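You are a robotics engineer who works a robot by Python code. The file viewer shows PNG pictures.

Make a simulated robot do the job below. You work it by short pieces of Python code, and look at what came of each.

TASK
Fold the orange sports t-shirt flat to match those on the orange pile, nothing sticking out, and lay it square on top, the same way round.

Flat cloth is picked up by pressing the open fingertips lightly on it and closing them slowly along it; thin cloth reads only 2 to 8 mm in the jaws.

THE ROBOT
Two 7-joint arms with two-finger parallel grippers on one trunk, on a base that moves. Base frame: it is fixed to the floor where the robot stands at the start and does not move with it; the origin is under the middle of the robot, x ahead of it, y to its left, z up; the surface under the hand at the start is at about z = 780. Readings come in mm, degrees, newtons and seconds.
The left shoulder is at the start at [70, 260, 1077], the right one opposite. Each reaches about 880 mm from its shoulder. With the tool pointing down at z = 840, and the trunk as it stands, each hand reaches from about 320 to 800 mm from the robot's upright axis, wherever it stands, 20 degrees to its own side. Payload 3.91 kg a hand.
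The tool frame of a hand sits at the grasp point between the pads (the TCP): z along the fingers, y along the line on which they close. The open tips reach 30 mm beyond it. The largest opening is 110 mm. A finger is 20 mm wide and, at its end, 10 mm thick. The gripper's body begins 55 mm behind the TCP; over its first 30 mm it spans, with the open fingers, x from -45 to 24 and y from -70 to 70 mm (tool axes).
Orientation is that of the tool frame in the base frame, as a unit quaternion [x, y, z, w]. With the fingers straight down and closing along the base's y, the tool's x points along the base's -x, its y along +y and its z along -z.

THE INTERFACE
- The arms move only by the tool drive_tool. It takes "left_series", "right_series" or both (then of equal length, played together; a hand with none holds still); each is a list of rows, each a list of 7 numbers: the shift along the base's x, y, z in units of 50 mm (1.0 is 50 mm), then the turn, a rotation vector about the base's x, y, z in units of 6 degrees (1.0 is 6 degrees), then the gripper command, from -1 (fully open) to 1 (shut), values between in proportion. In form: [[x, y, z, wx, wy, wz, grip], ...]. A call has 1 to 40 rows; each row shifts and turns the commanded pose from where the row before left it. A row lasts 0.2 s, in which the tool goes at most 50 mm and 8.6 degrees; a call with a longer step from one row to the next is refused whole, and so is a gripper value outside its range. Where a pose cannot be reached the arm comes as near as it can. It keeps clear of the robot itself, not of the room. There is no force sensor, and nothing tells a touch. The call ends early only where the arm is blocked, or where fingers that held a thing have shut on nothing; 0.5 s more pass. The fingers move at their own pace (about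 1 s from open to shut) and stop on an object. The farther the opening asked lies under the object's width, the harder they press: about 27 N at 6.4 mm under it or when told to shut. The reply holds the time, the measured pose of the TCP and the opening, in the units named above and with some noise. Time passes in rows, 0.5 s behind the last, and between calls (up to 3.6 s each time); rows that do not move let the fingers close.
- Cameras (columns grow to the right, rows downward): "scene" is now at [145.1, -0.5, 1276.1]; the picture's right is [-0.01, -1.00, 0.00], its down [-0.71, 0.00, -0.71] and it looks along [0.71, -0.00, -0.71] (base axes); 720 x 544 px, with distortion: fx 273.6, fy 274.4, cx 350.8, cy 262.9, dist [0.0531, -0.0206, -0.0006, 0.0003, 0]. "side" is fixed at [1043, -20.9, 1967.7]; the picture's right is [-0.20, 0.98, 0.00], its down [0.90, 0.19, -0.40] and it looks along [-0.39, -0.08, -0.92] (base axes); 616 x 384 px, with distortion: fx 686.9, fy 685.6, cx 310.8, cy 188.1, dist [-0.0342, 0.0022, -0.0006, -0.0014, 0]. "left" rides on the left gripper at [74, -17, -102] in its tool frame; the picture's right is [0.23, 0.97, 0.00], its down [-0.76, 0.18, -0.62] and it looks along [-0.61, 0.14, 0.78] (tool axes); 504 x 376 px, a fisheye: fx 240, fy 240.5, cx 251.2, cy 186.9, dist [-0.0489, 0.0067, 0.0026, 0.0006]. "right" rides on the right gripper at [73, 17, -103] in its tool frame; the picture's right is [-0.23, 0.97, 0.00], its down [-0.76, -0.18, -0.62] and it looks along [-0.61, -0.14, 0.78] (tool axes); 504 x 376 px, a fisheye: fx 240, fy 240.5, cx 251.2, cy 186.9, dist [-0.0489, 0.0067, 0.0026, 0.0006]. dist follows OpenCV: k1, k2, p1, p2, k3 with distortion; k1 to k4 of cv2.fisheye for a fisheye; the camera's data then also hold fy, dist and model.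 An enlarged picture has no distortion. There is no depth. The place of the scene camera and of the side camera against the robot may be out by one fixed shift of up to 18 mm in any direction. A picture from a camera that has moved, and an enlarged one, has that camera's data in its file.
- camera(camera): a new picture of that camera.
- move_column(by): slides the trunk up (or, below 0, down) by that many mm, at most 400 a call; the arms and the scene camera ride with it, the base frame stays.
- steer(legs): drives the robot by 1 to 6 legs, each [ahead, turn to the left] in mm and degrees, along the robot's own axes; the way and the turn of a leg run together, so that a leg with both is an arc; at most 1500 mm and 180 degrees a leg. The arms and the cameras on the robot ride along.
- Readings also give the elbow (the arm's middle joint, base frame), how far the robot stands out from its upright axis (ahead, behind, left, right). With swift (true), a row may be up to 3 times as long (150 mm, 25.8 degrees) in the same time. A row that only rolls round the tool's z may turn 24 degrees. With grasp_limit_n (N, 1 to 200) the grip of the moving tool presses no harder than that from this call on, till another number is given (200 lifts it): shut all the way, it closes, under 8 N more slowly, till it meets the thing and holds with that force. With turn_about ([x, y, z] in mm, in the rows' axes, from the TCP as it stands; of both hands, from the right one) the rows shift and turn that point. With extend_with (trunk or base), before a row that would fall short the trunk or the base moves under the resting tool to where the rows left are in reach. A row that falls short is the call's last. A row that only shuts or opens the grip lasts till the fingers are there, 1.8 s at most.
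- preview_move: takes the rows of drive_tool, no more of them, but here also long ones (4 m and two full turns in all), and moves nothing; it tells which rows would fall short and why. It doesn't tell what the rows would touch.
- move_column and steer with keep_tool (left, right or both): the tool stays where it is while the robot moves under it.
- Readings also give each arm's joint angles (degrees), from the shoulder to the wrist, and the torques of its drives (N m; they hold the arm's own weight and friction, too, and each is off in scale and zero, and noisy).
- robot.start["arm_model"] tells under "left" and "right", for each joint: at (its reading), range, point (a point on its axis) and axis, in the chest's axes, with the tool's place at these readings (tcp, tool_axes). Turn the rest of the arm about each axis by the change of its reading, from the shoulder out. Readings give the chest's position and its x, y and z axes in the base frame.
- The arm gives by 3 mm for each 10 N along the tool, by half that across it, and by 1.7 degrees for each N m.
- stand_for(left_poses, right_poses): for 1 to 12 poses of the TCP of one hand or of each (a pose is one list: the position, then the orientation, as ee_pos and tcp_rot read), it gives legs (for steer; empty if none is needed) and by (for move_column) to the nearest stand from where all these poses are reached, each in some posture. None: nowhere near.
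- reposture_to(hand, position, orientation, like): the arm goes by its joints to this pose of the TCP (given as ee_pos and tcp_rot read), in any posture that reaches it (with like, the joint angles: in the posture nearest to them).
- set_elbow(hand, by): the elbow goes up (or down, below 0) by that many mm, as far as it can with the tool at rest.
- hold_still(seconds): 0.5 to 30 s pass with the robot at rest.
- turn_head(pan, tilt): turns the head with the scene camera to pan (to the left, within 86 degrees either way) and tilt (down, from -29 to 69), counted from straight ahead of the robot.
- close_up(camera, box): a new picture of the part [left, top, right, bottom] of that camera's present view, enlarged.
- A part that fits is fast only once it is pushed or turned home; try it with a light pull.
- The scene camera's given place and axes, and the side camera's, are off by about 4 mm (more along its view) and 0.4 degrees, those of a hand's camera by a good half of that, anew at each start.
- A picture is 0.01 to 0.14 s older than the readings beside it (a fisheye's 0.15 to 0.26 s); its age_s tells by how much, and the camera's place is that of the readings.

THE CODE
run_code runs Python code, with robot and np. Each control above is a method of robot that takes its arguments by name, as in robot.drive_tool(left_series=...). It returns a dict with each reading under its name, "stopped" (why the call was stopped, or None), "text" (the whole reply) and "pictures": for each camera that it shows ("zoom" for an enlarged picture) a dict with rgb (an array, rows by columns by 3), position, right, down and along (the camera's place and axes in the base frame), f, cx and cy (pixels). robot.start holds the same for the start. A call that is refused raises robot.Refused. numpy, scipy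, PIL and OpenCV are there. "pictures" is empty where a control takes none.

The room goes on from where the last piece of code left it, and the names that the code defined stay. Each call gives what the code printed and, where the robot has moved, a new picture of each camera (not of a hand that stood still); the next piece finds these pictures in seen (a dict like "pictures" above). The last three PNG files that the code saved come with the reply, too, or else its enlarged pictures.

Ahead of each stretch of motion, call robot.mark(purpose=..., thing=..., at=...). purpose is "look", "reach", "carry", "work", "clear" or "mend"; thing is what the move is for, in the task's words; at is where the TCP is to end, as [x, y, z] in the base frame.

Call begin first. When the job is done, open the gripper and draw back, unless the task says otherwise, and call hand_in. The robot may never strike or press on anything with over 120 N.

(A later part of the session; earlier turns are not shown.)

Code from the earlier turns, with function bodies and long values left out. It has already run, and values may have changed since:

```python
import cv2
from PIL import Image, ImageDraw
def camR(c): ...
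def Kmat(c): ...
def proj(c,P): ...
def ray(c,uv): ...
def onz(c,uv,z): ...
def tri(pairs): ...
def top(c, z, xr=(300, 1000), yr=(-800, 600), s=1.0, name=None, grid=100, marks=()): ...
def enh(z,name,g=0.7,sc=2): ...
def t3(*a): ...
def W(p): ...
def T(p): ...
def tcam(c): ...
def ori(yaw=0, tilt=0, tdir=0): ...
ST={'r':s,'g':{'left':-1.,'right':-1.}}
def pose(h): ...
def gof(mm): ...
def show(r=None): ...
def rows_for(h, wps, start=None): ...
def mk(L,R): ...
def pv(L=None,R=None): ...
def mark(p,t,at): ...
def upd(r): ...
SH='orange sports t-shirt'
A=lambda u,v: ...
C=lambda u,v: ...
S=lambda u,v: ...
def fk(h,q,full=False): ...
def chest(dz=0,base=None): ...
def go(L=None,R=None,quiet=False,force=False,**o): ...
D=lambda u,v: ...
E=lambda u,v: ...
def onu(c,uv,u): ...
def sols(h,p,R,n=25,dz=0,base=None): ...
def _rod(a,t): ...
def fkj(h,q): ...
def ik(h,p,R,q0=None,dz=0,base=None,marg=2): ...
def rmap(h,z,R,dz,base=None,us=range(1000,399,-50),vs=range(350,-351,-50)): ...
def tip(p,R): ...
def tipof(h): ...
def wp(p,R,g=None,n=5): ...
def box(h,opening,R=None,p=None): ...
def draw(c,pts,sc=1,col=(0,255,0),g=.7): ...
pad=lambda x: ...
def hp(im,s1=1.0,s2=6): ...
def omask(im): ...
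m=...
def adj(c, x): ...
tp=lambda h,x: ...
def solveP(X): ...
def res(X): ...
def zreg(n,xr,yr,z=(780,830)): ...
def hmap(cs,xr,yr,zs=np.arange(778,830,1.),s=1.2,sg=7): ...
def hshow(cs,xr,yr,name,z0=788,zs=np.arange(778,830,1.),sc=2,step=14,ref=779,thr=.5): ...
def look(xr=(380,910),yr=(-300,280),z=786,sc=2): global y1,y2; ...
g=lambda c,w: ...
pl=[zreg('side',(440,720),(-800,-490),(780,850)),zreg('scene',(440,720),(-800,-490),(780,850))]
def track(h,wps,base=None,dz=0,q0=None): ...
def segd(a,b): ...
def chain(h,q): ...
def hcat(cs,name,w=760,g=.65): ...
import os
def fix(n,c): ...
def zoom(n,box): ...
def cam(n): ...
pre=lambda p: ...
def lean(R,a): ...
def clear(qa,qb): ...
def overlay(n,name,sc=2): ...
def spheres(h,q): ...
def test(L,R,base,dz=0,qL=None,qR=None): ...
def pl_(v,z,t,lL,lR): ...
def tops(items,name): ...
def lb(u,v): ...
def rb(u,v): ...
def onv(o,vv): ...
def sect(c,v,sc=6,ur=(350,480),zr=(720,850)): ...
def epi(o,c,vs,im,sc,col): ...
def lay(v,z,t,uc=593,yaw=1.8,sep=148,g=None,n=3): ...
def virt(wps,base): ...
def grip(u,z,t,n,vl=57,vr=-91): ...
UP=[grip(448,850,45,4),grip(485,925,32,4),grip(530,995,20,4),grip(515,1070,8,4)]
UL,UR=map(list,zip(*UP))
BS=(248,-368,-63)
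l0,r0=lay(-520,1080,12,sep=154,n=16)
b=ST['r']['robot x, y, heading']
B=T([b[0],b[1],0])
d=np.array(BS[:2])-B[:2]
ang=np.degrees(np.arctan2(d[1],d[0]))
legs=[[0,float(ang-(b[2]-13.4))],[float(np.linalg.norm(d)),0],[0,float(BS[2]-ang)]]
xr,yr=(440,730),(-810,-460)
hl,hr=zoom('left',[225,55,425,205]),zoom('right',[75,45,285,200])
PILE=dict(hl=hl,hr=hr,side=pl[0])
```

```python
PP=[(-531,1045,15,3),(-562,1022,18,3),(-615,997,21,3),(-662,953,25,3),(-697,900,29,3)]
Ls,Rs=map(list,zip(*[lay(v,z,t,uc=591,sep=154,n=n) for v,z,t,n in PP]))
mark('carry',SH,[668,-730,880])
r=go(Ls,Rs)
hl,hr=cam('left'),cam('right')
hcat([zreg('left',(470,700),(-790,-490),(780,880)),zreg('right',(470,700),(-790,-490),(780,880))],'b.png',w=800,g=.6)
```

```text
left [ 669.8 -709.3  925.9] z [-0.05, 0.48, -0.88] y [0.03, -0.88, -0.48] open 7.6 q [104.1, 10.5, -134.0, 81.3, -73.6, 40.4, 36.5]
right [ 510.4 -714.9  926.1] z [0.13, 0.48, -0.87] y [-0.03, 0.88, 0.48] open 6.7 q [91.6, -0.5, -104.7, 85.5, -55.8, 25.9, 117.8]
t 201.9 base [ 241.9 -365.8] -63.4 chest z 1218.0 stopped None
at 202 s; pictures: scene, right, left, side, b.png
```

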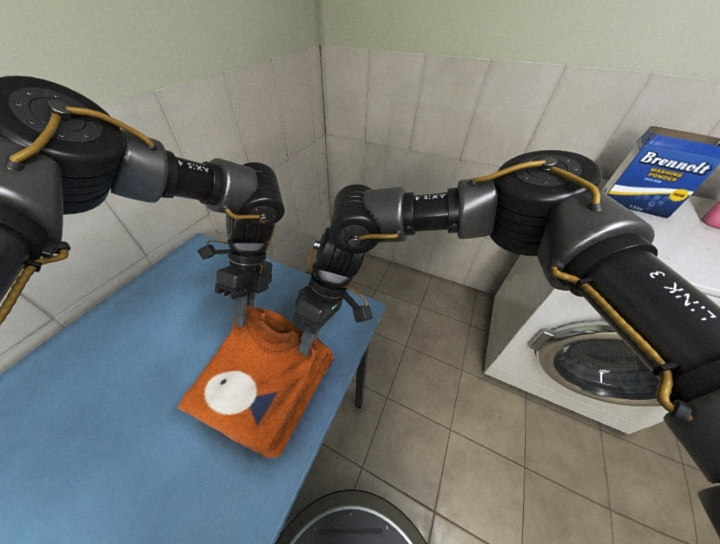

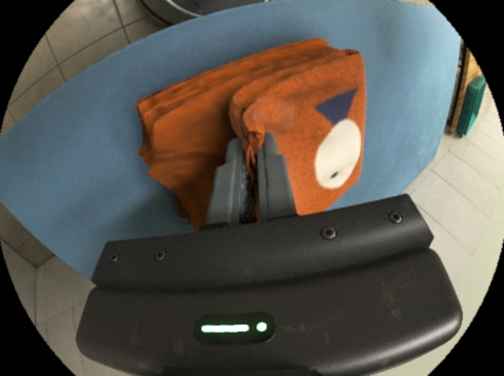

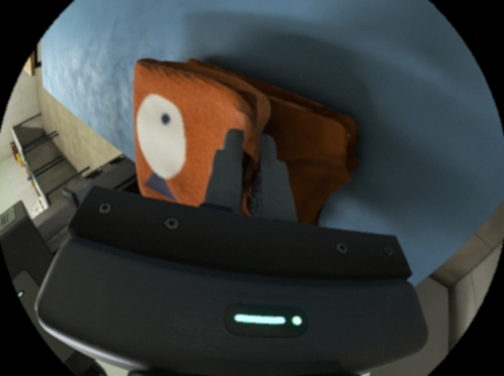

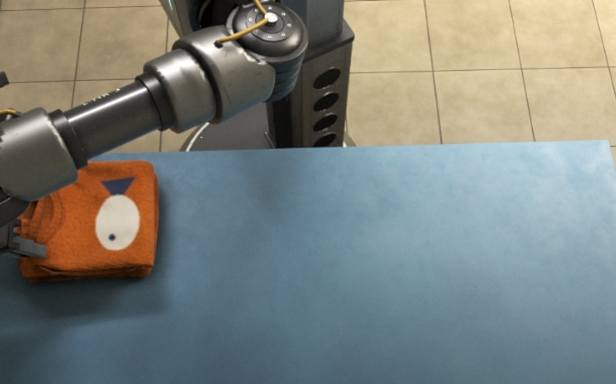

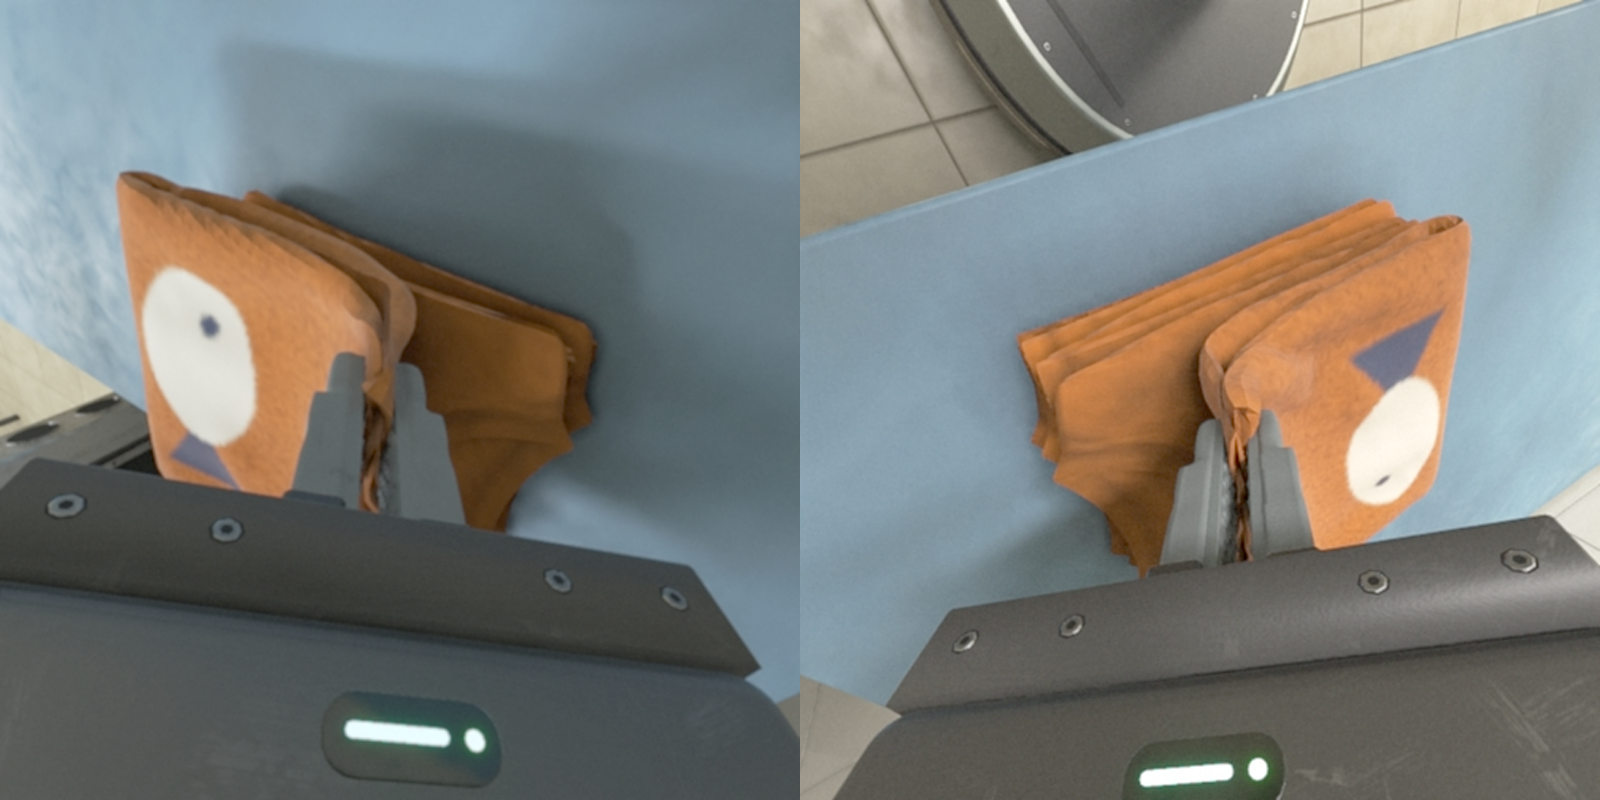

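```python
OUT=np.array([[490,-545],[493,-748],[533,-758],[543,-769],[595,-756],[647,-767],[657,-757],[684,-746],[688,-735],[676,-535],[668,-528],[600,-525],[505,-530],[490,-545]],float)
def topo(c,z,xr,yr,sc):
    top(c,z,xr,yr,sc,'t.png',50);im=np.array(Image.open('t.png'));os.remove('t.png')
    cv2.polylines(im,[np.c_[(yr[1]-OUT[:,1])*sc,(xr[1]-OUT[:,0])*sc].astype(np.int32)],False,(0,255,0),1);return im
xr,yr=(450,720),(-800,-490)
cS,cD=zreg('scene',xr,yr,(800,880)),zreg('side',xr,yr,(800,880))
Image.fromarray(np.hstack([topo(cS,855,xr,yr,2.5),topo(cD,855,xr,yr,2.5)])).save('a.png')
```

```text
at 202 s; pictures: a.png
```

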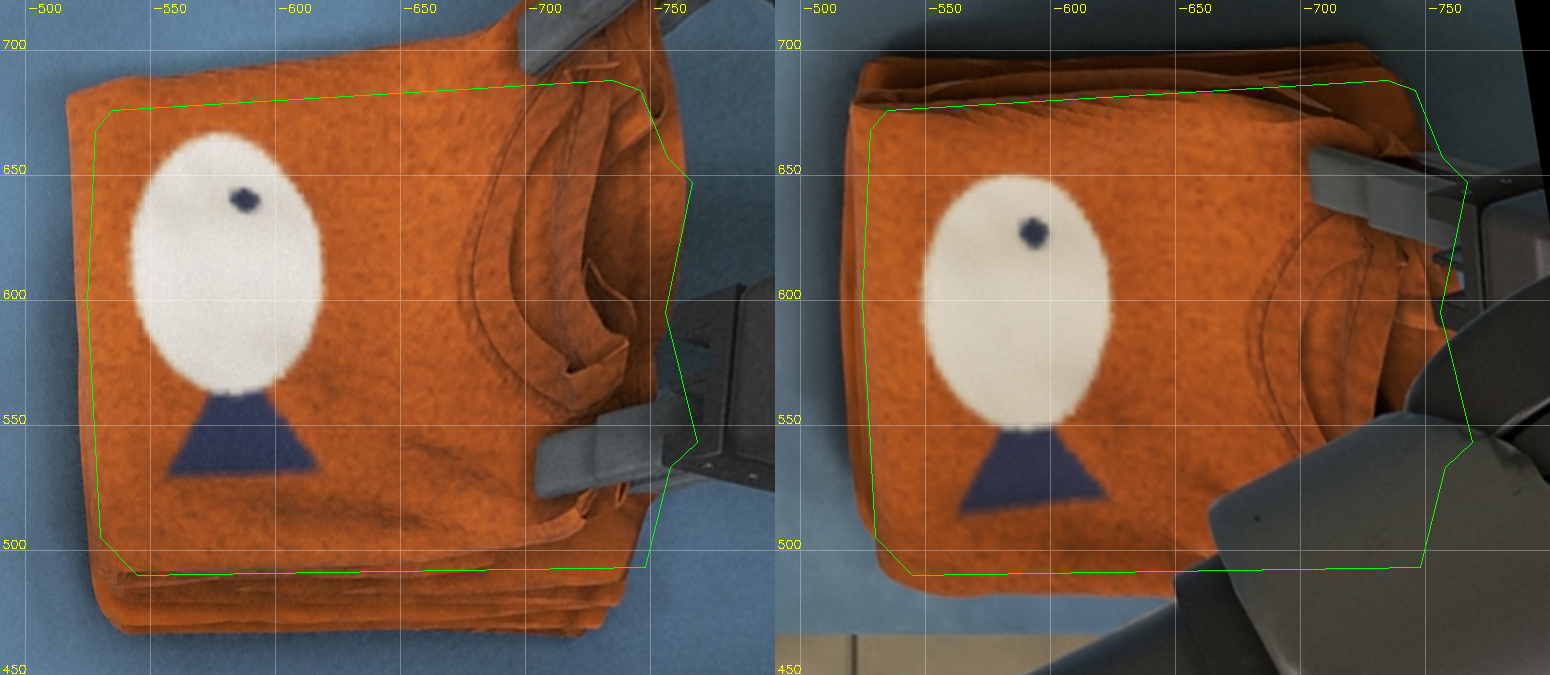

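```python
Ls,Rs=map(list,zip(*[lay(-714,875,31,uc=591,sep=154,n=2),lay(-724,856,33,uc=591,sep=154,n=3)]))
r=go(Ls,Rs)
cS,cD=zreg('scene',xr,yr,(800,880)),zreg('side',xr,yr,(800,880))
Image.fromarray(np.hstack([topo(cS,858,xr,yr,2.5),topo(cD,858,xr,yr,2.5)])).save('a.png')
hcat([zoom('left',[110,40,370,220]),zoom('right',[130,40,390,220])],'b.png',w=800,g=.6)
```

```text
left [ 668.5 -737.3  882.2] z [-0.05, 0.55, -0.84] y [0.02, -0.84, -0.55] open 8.1 q [96.2, -0.8, -144.6, 61.0, -75.0, 51.1, 25.2]
right [ 510.5 -742.   882. ] z [0.12, 0.55, -0.83] y [-0.03, 0.84, 0.55] open 6.7 q [87.0, -1.5, -109.2, 73.9, -54.4, 32.8, 108.5]
t 203.5 base [ 241.9 -365.8] -63.4 chest z 1218.1 stopped None
at 204 s; pictures: scene, right, left, side, a.png, b.png
```

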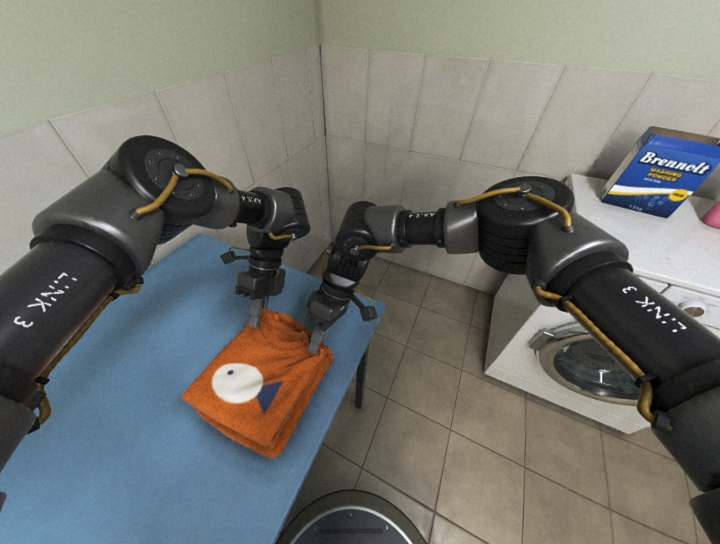

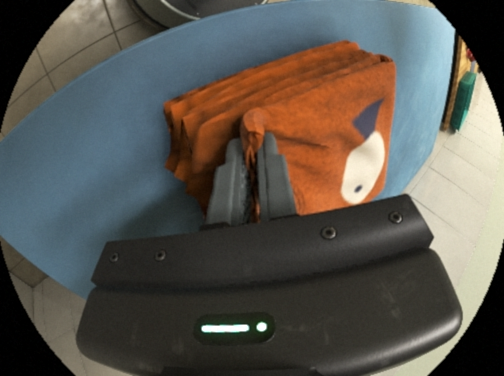

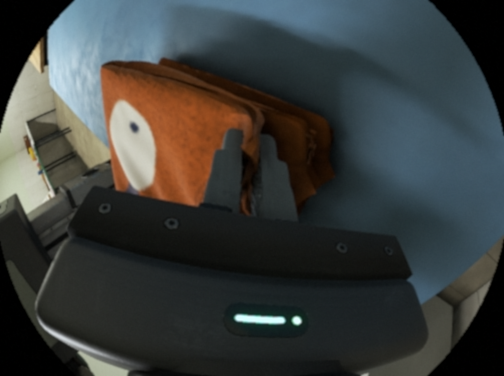

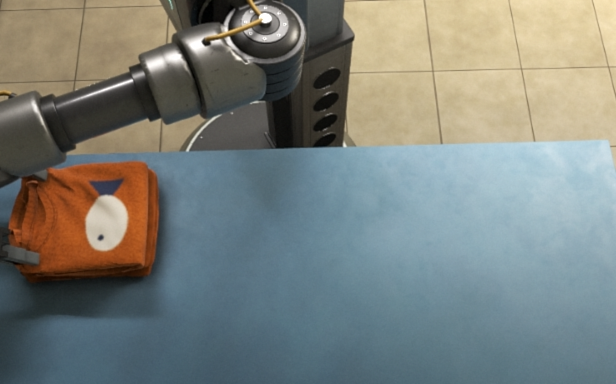

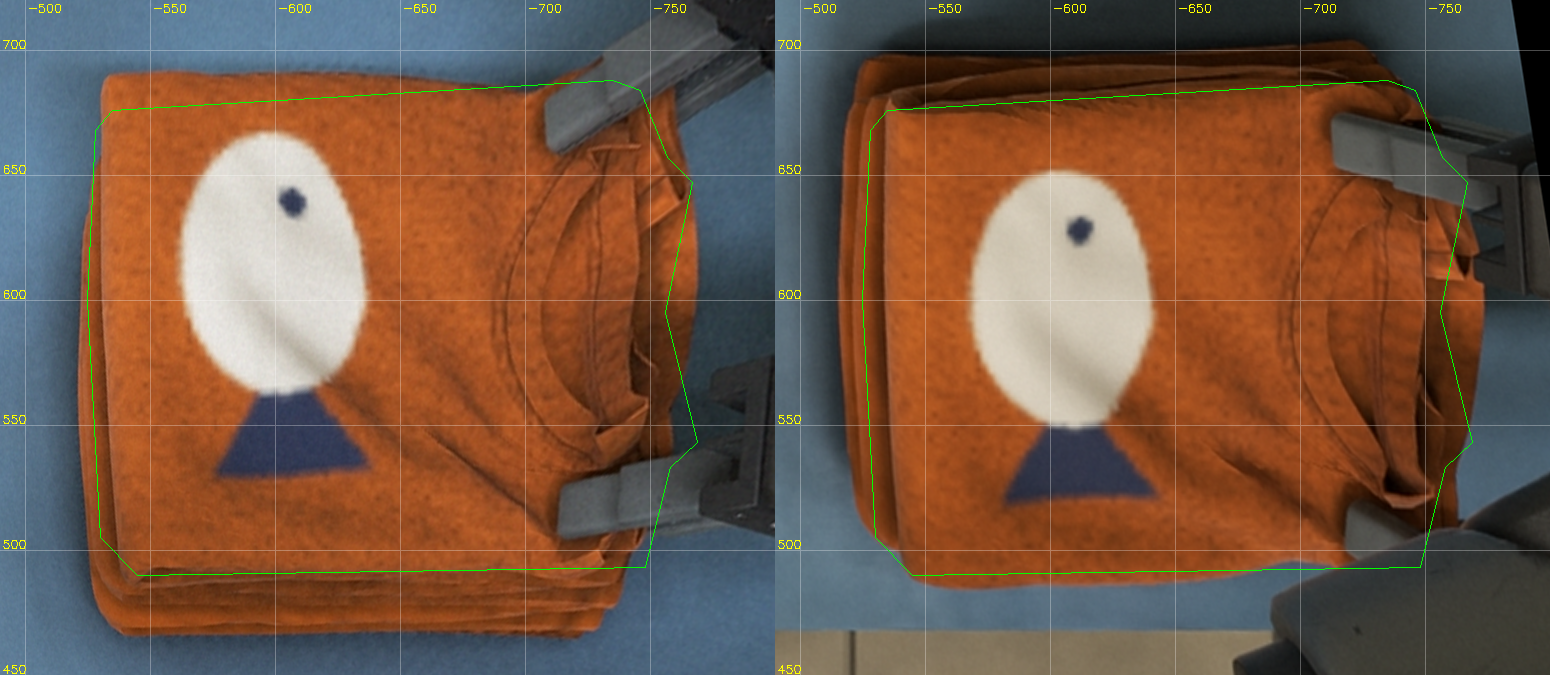

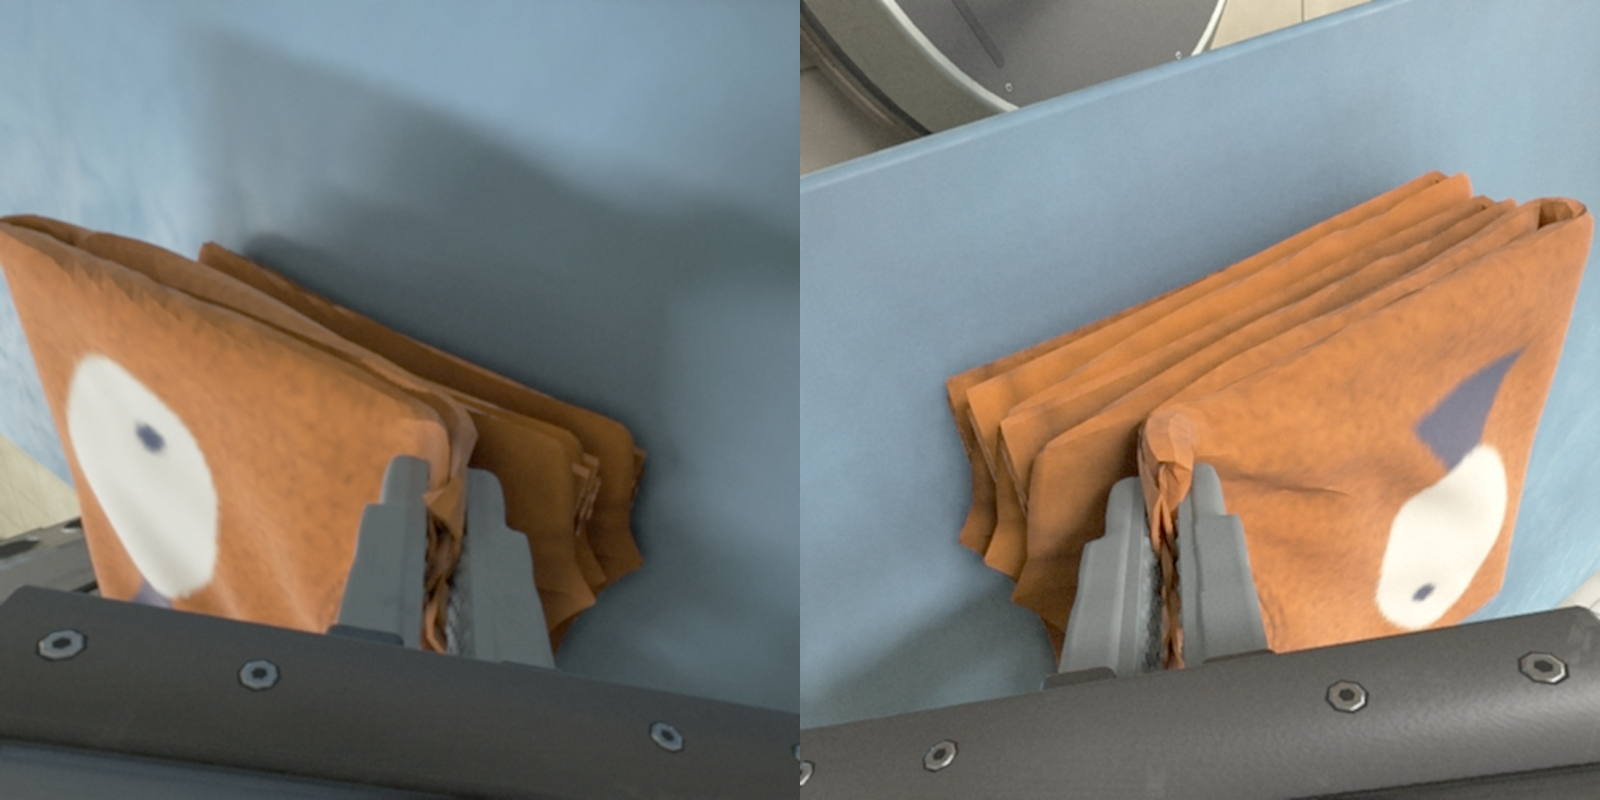

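```python
Ls,Rs=map(list,zip(*[lay(-724,859,32,uc=591,sep=154,g=gof(24),n=3),lay(-748,860,27,uc=591,sep=156,n=3),lay(-778,864,17,uc=591,sep=160,n=3),lay(-775,915,8,uc=588,sep=175,n=2)]))
Ls.append(wp([700,-690,1000],ori(-175),gof(40),4));Rs.append(wp([440,-740,1000],ori(10),gof(40),4))
mark('clear',SH,[700,-690,1030])
r=go(Ls,Rs)
cS,cD=zreg('scene',xr,yr,(800,880)),zreg('side',xr,yr,(800,880))
Image.fromarray(np.hstack([topo(cS,858,xr,yr,2.5),topo(cD,858,xr,yr,2.5)])).save('a.png')
hcat([zreg('left',(470,700),(-790,-510),(800,870)),zreg('right',(470,700),(-790,-510),(800,870))],'b.png',w=800,g=.6)
```

```text
left [ 700.4 -689.  1030. ] z [-0.01, -0.0, -1.0] y [0.09, -1.0, 0.0] open 40.3 q [119.2, 35.3, -119.6, 112.9, -69.6, 17.3, 53.3]
right [ 440.2 -739.5 1029.6] z [0.0, -0.0, -1.0] y [-0.17, 0.98, -0.0] open 40.0 q [114.0, -1.3, -103.9, 108.0, -68.9, 18.3, 126.2]
t 207.7 base [ 241.9 -365.8] -63.4 chest z 1216.1 stopped None
at 208 s; pictures: scene, right, left, side, a.png, b.png
```

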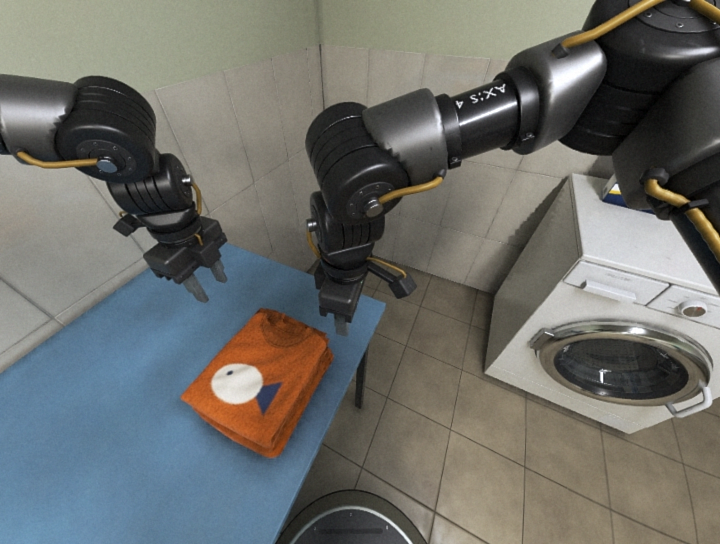

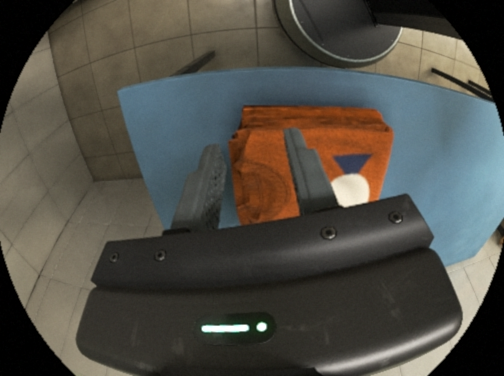

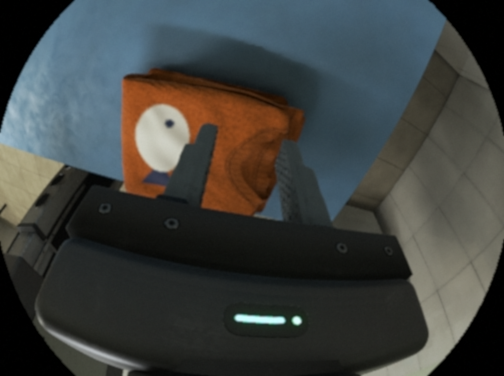

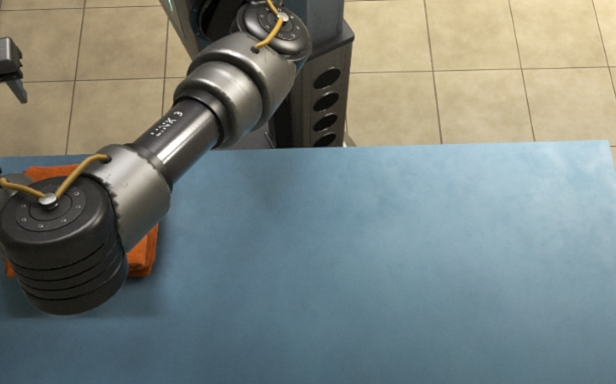

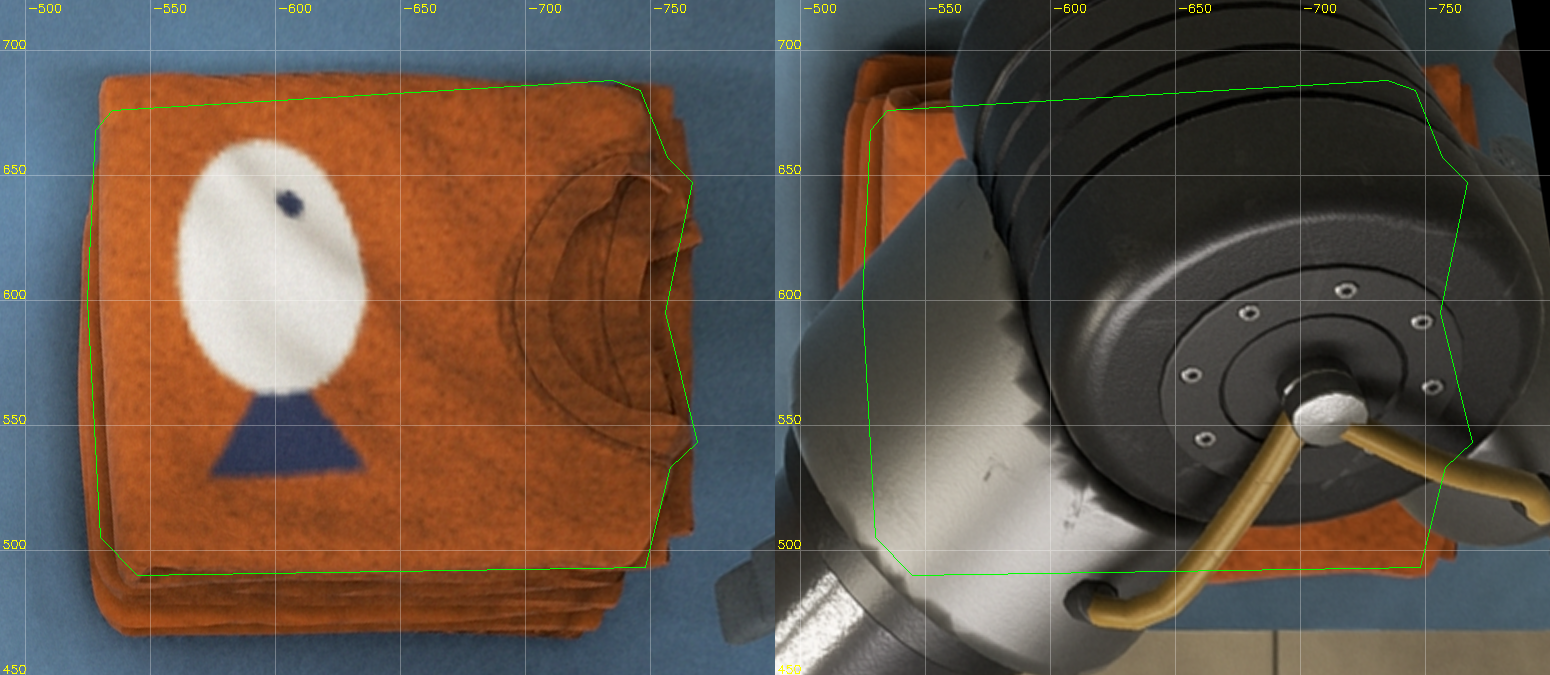

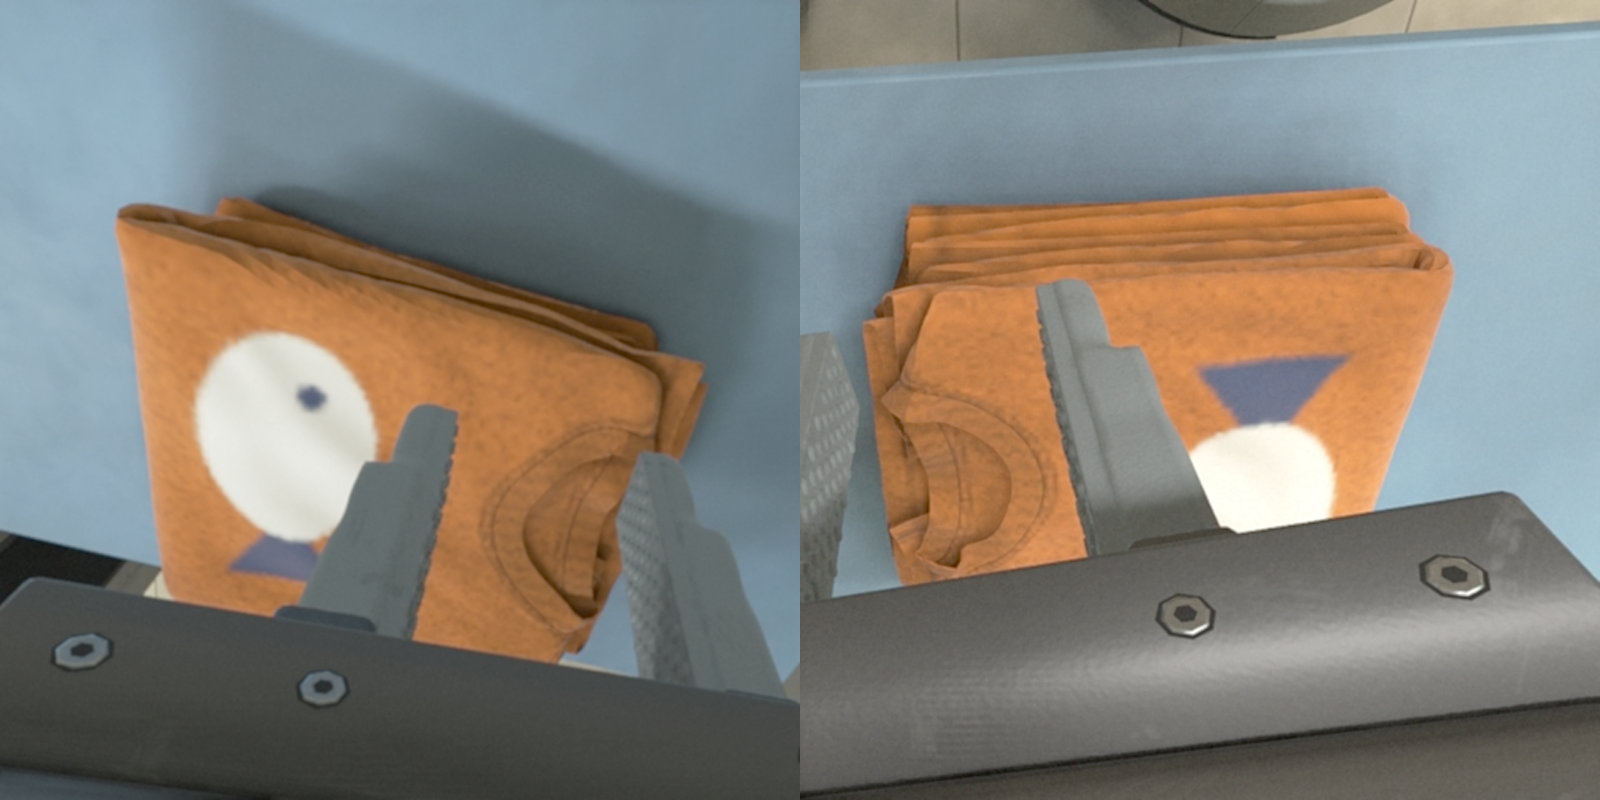

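```python
hL,hR=zreg('left',(470,700),(-790,-510),(800,870)),zreg('right',(470,700),(-790,-510),(800,870))
Z,Q=hshow([cS,hL,hR],xr,yr,'a.png',860,zs=np.arange(835,890,1.),sc=3.8,step=9,ref=837)
e1=zreg('scene',(480,700),(-790,-700),(830,870));enh(e1,'b.png',.6,1.8)
lb=lambda u,v:(hL,[u*504/800,v*504/800]);rb=lambda u,v:(hR,[(u-800)*504/800,v*504/800])
Image.fromarray(np.hstack([topo(hL,848,xr,yr,2.5),topo(hR,848,xr,yr,2.5)])).save('c.png')
```

```text
at 208 s; pictures: a.png, b.png, c.png
```

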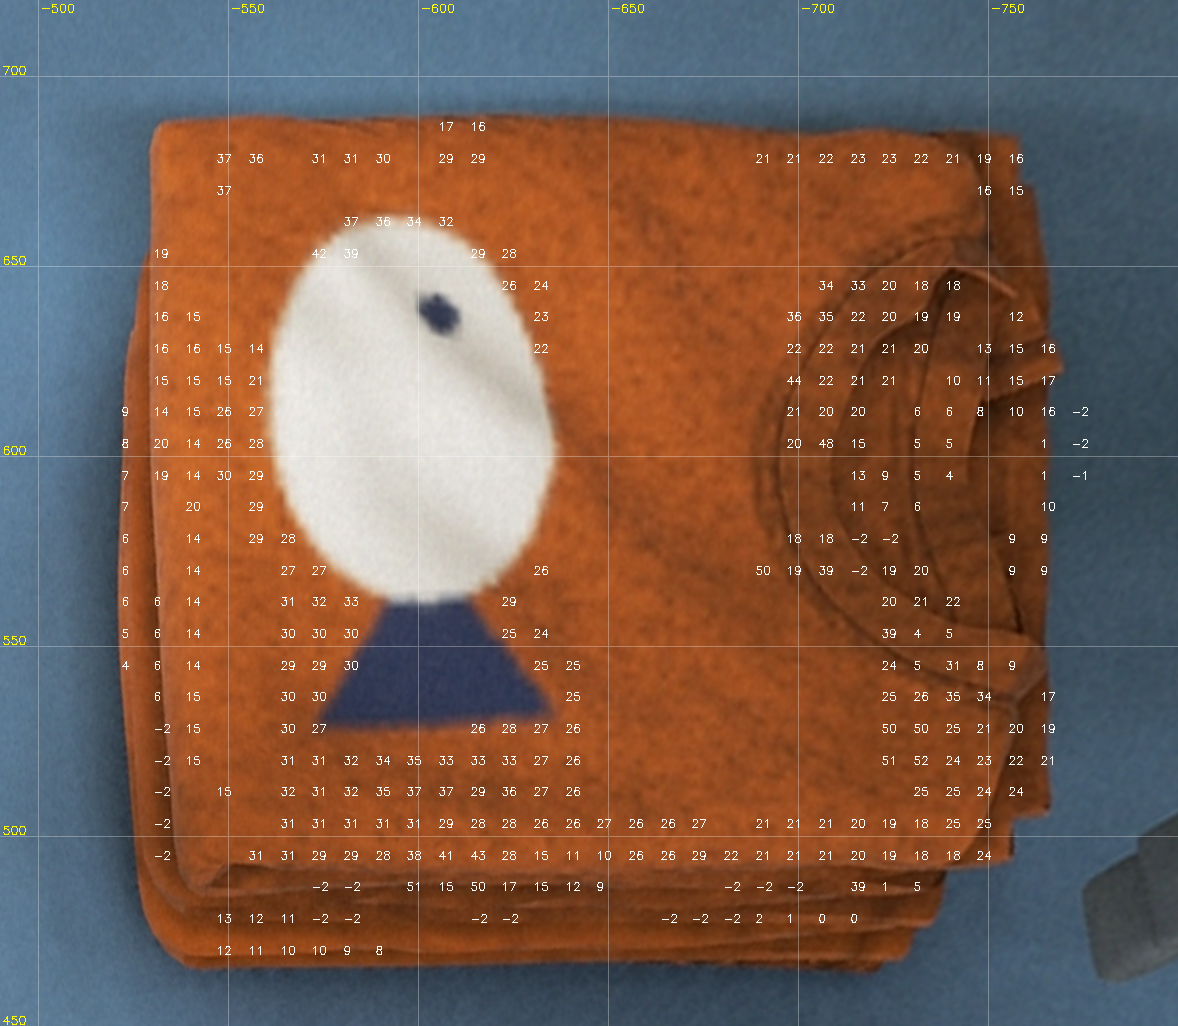

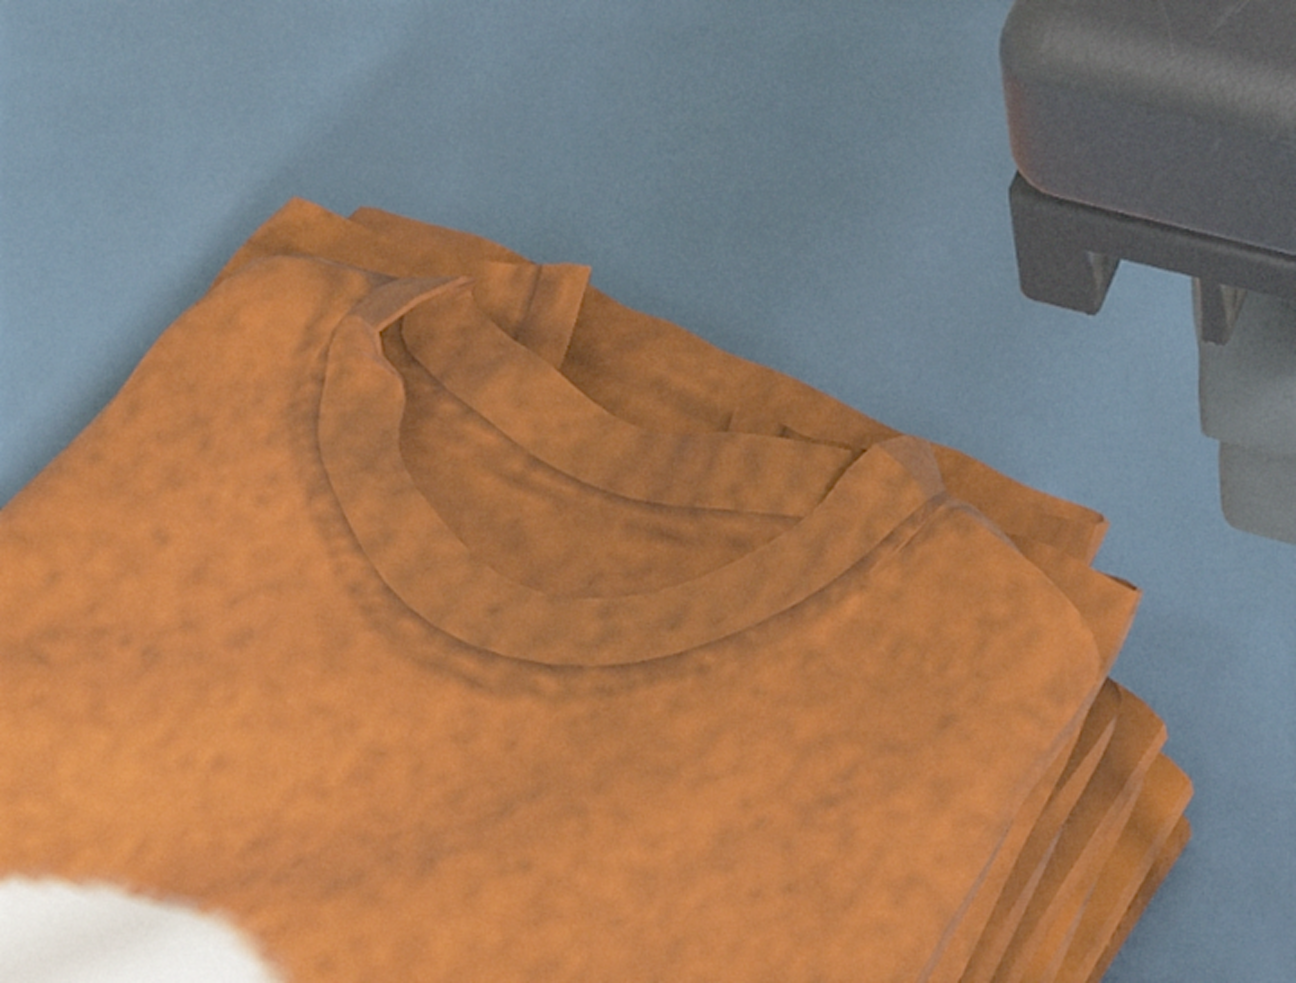

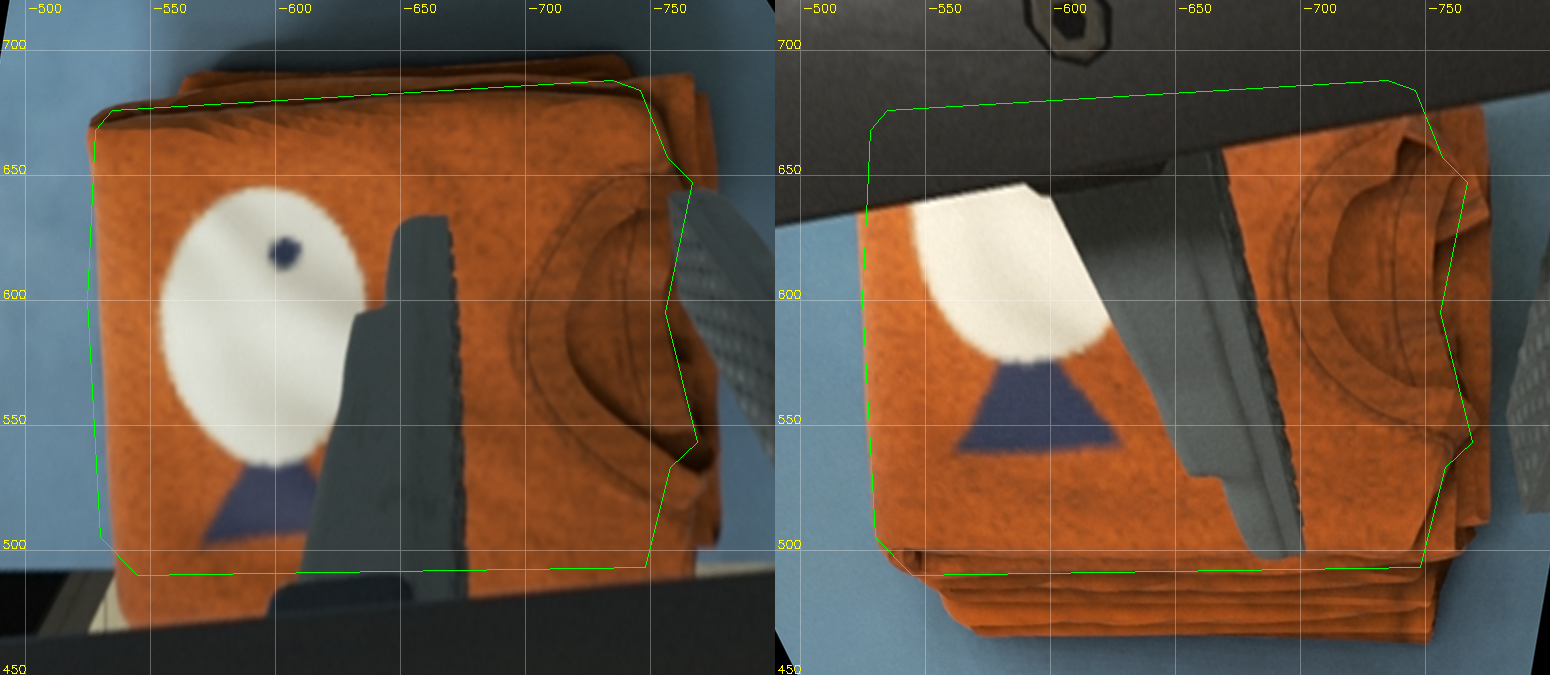

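```python
mark('clear',SH,[660,-400,1050])
r=go([wp([690,-400,1020],ori(-160),-1,8)],[wp([330,-790,1020],ori(10),-1,8)])
cS,cD=zreg('scene',xr,yr,(800,880)),zreg('side',xr,yr,(780,880))
Image.fromarray(np.hstack([topo(cD,858,xr,yr,2.5),topo(PILE['side'],858,xr,yr,2.5)])).save('a.png')
Z,Q=hshow([cD,cS],xr,yr,'b.png',860,zs=np.arange(835,890,1.),sc=3.4,step=10,ref=837)
m=(Q>.55);print(np.percentile(Z[m]-837,[5,50,90,98]))
enh(cS,'c.png',.7,1.6)
```

```text
Traceback (most recent call last):
  File "code84", line 3, in <module>
    r=go([wp([690,-400,1020],ori(-160),-1,8)],[wp([330,-790,1020],ori(10),-1,8)])
  File "code10", line 30, in go
    if 'fall short' in t and 'would fall short' in t: raise RuntimeError('NOT MOVED: '+t)
                                                      ^^^^^^^^^^^^^^^^^^^^^^^^^^^^^^^^^^^
RuntimeError: NOT MOVED: left hand would fall short: row 5, 6, 7, 8 (row 5: joint 3, 4 at its end (1 is at the shoulder); short by 21.0 mm and 1.0 degrees; the last pose is in reach with the trunk moved by -200.0 mm; with extend_with the robot looks for a place from which the rows are in reach)
at 208 s; pictures: scene, side
```

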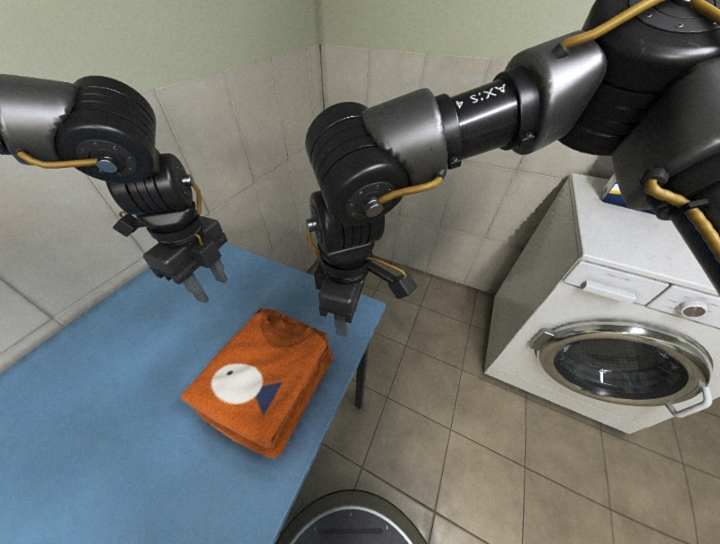

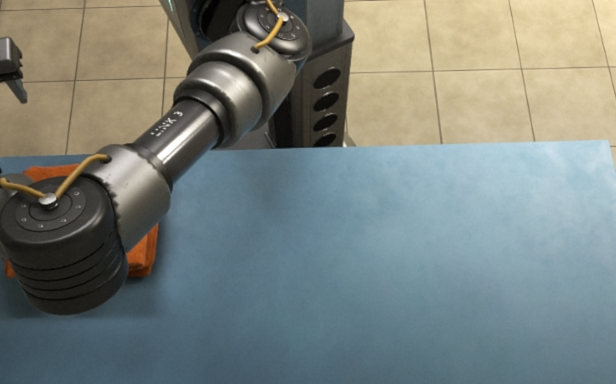

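```python
mark('clear',SH,[870,-400,1040])
r=go([wp([870,-400,1010],ori(-150),-1,8)],[wp([330,-790,1020],ori(10),-1,8)])
cS,cD=zreg('scene',xr,yr,(800,880)),zreg('side',xr,yr,(780,880))
Image.fromarray(np.hstack([topo(cD,858,xr,yr,2.5),topo(PILE['side'],858,xr,yr,2.5)])).save('a.png')
Z,Q=hshow([cD,cS],xr,yr,'b.png',860,zs=np.arange(835,890,1.),sc=3.4,step=10,ref=837)
m=(Q>.55);print(np.percentile(Z[m]-837,[5,50,90,98]))
enh(cS,'c.png',.7,1.6)
```

```text
Traceback (most recent call last):
  File "code85", line 3, in <module>
    r=go([wp([870,-400,1010],ori(-150),-1,8)],[wp([330,-790,1020],ori(10),-1,8)])
  File "code10", line 30, in go
    if 'fall short' in t and 'would fall short' in t: raise RuntimeError('NOT MOVED: '+t)
                                                      ^^^^^^^^^^^^^^^^^^^^^^^^^^^^^^^^^^^
RuntimeError: NOT MOVED: left hand would fall short: row 7, 8 (row 7: joint 3, 5 at its end (1 is at the shoulder); short by 33.0 mm and 2.0 degrees; another posture of the arm reaches the last pose; with extend_with the robot looks for a place from which the rows are in reach)
at 208 s; pictures: scene, side
```

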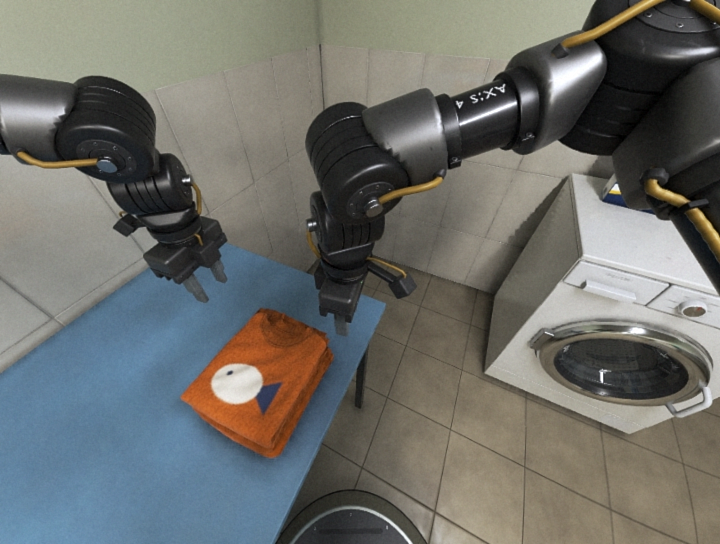

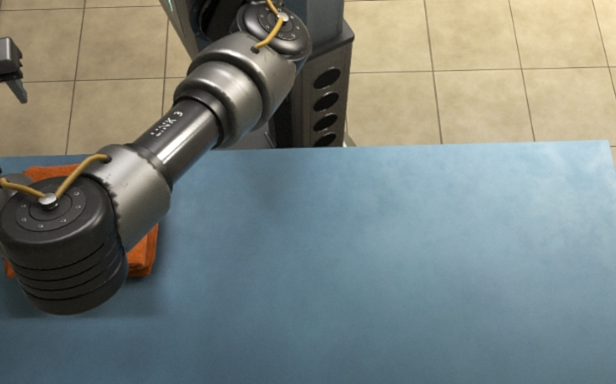

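```python
for tgt in ([850,-470,990],[830,-510,990],[810,-550,1000],[780,-600,1010]):
    L=[wp(tgt,ori(-160),-1,7)];R=[wp([330,-790,1020],ori(10),-1,7)]
    if 'fall short' not in robot.preview_move(**mk(L,R)[0])['text']: break
print(tgt);mark('clear',SH,L[0][0]);r=go(L,R)
cS,cD=zreg('scene',xr,yr,(800,880)),zreg('side',xr,yr,(780,880))
Image.fromarray(np.hstack([topo(cD,858,xr,yr,2.5),topo(PILE['side'],858,xr,yr,2.5)])).save('a.png')
Z,Q=hshow([cD,cS],xr,yr,'b.png',860,zs=np.arange(835,890,1.),sc=3.4,step=10,ref=837)
m=(Q>.55);print(np.percentile(Z[m]-837,[5,50,90,98]))
enh(cS,'c.png',.7,1.6)
```

```text
[850, -470, 990]
left [ 849.7 -470.6 1019.9] z [0.0, 0.0, -1.0] y [0.34, -0.94, -0.0] open 110.0 q [145.6, 73.8, -142.8, 123.8, -83.9, 11.7, 37.1]
right [ 330.4 -790.7 1049. ] z [-0.0, 0.0, -1.0] y [-0.17, 0.98, 0.0] open 109.8 q [117.6, 17.1, -105.5, 123.3, -69.5, 18.3, 122.4]
t 209.8 base [ 241.9 -365.9] -63.5 chest z 1216.0 stopped None
[ 1. 32. 39. 51.]
at 210 s; pictures: scene, right, left, side, a.png, b.png, c.png
```

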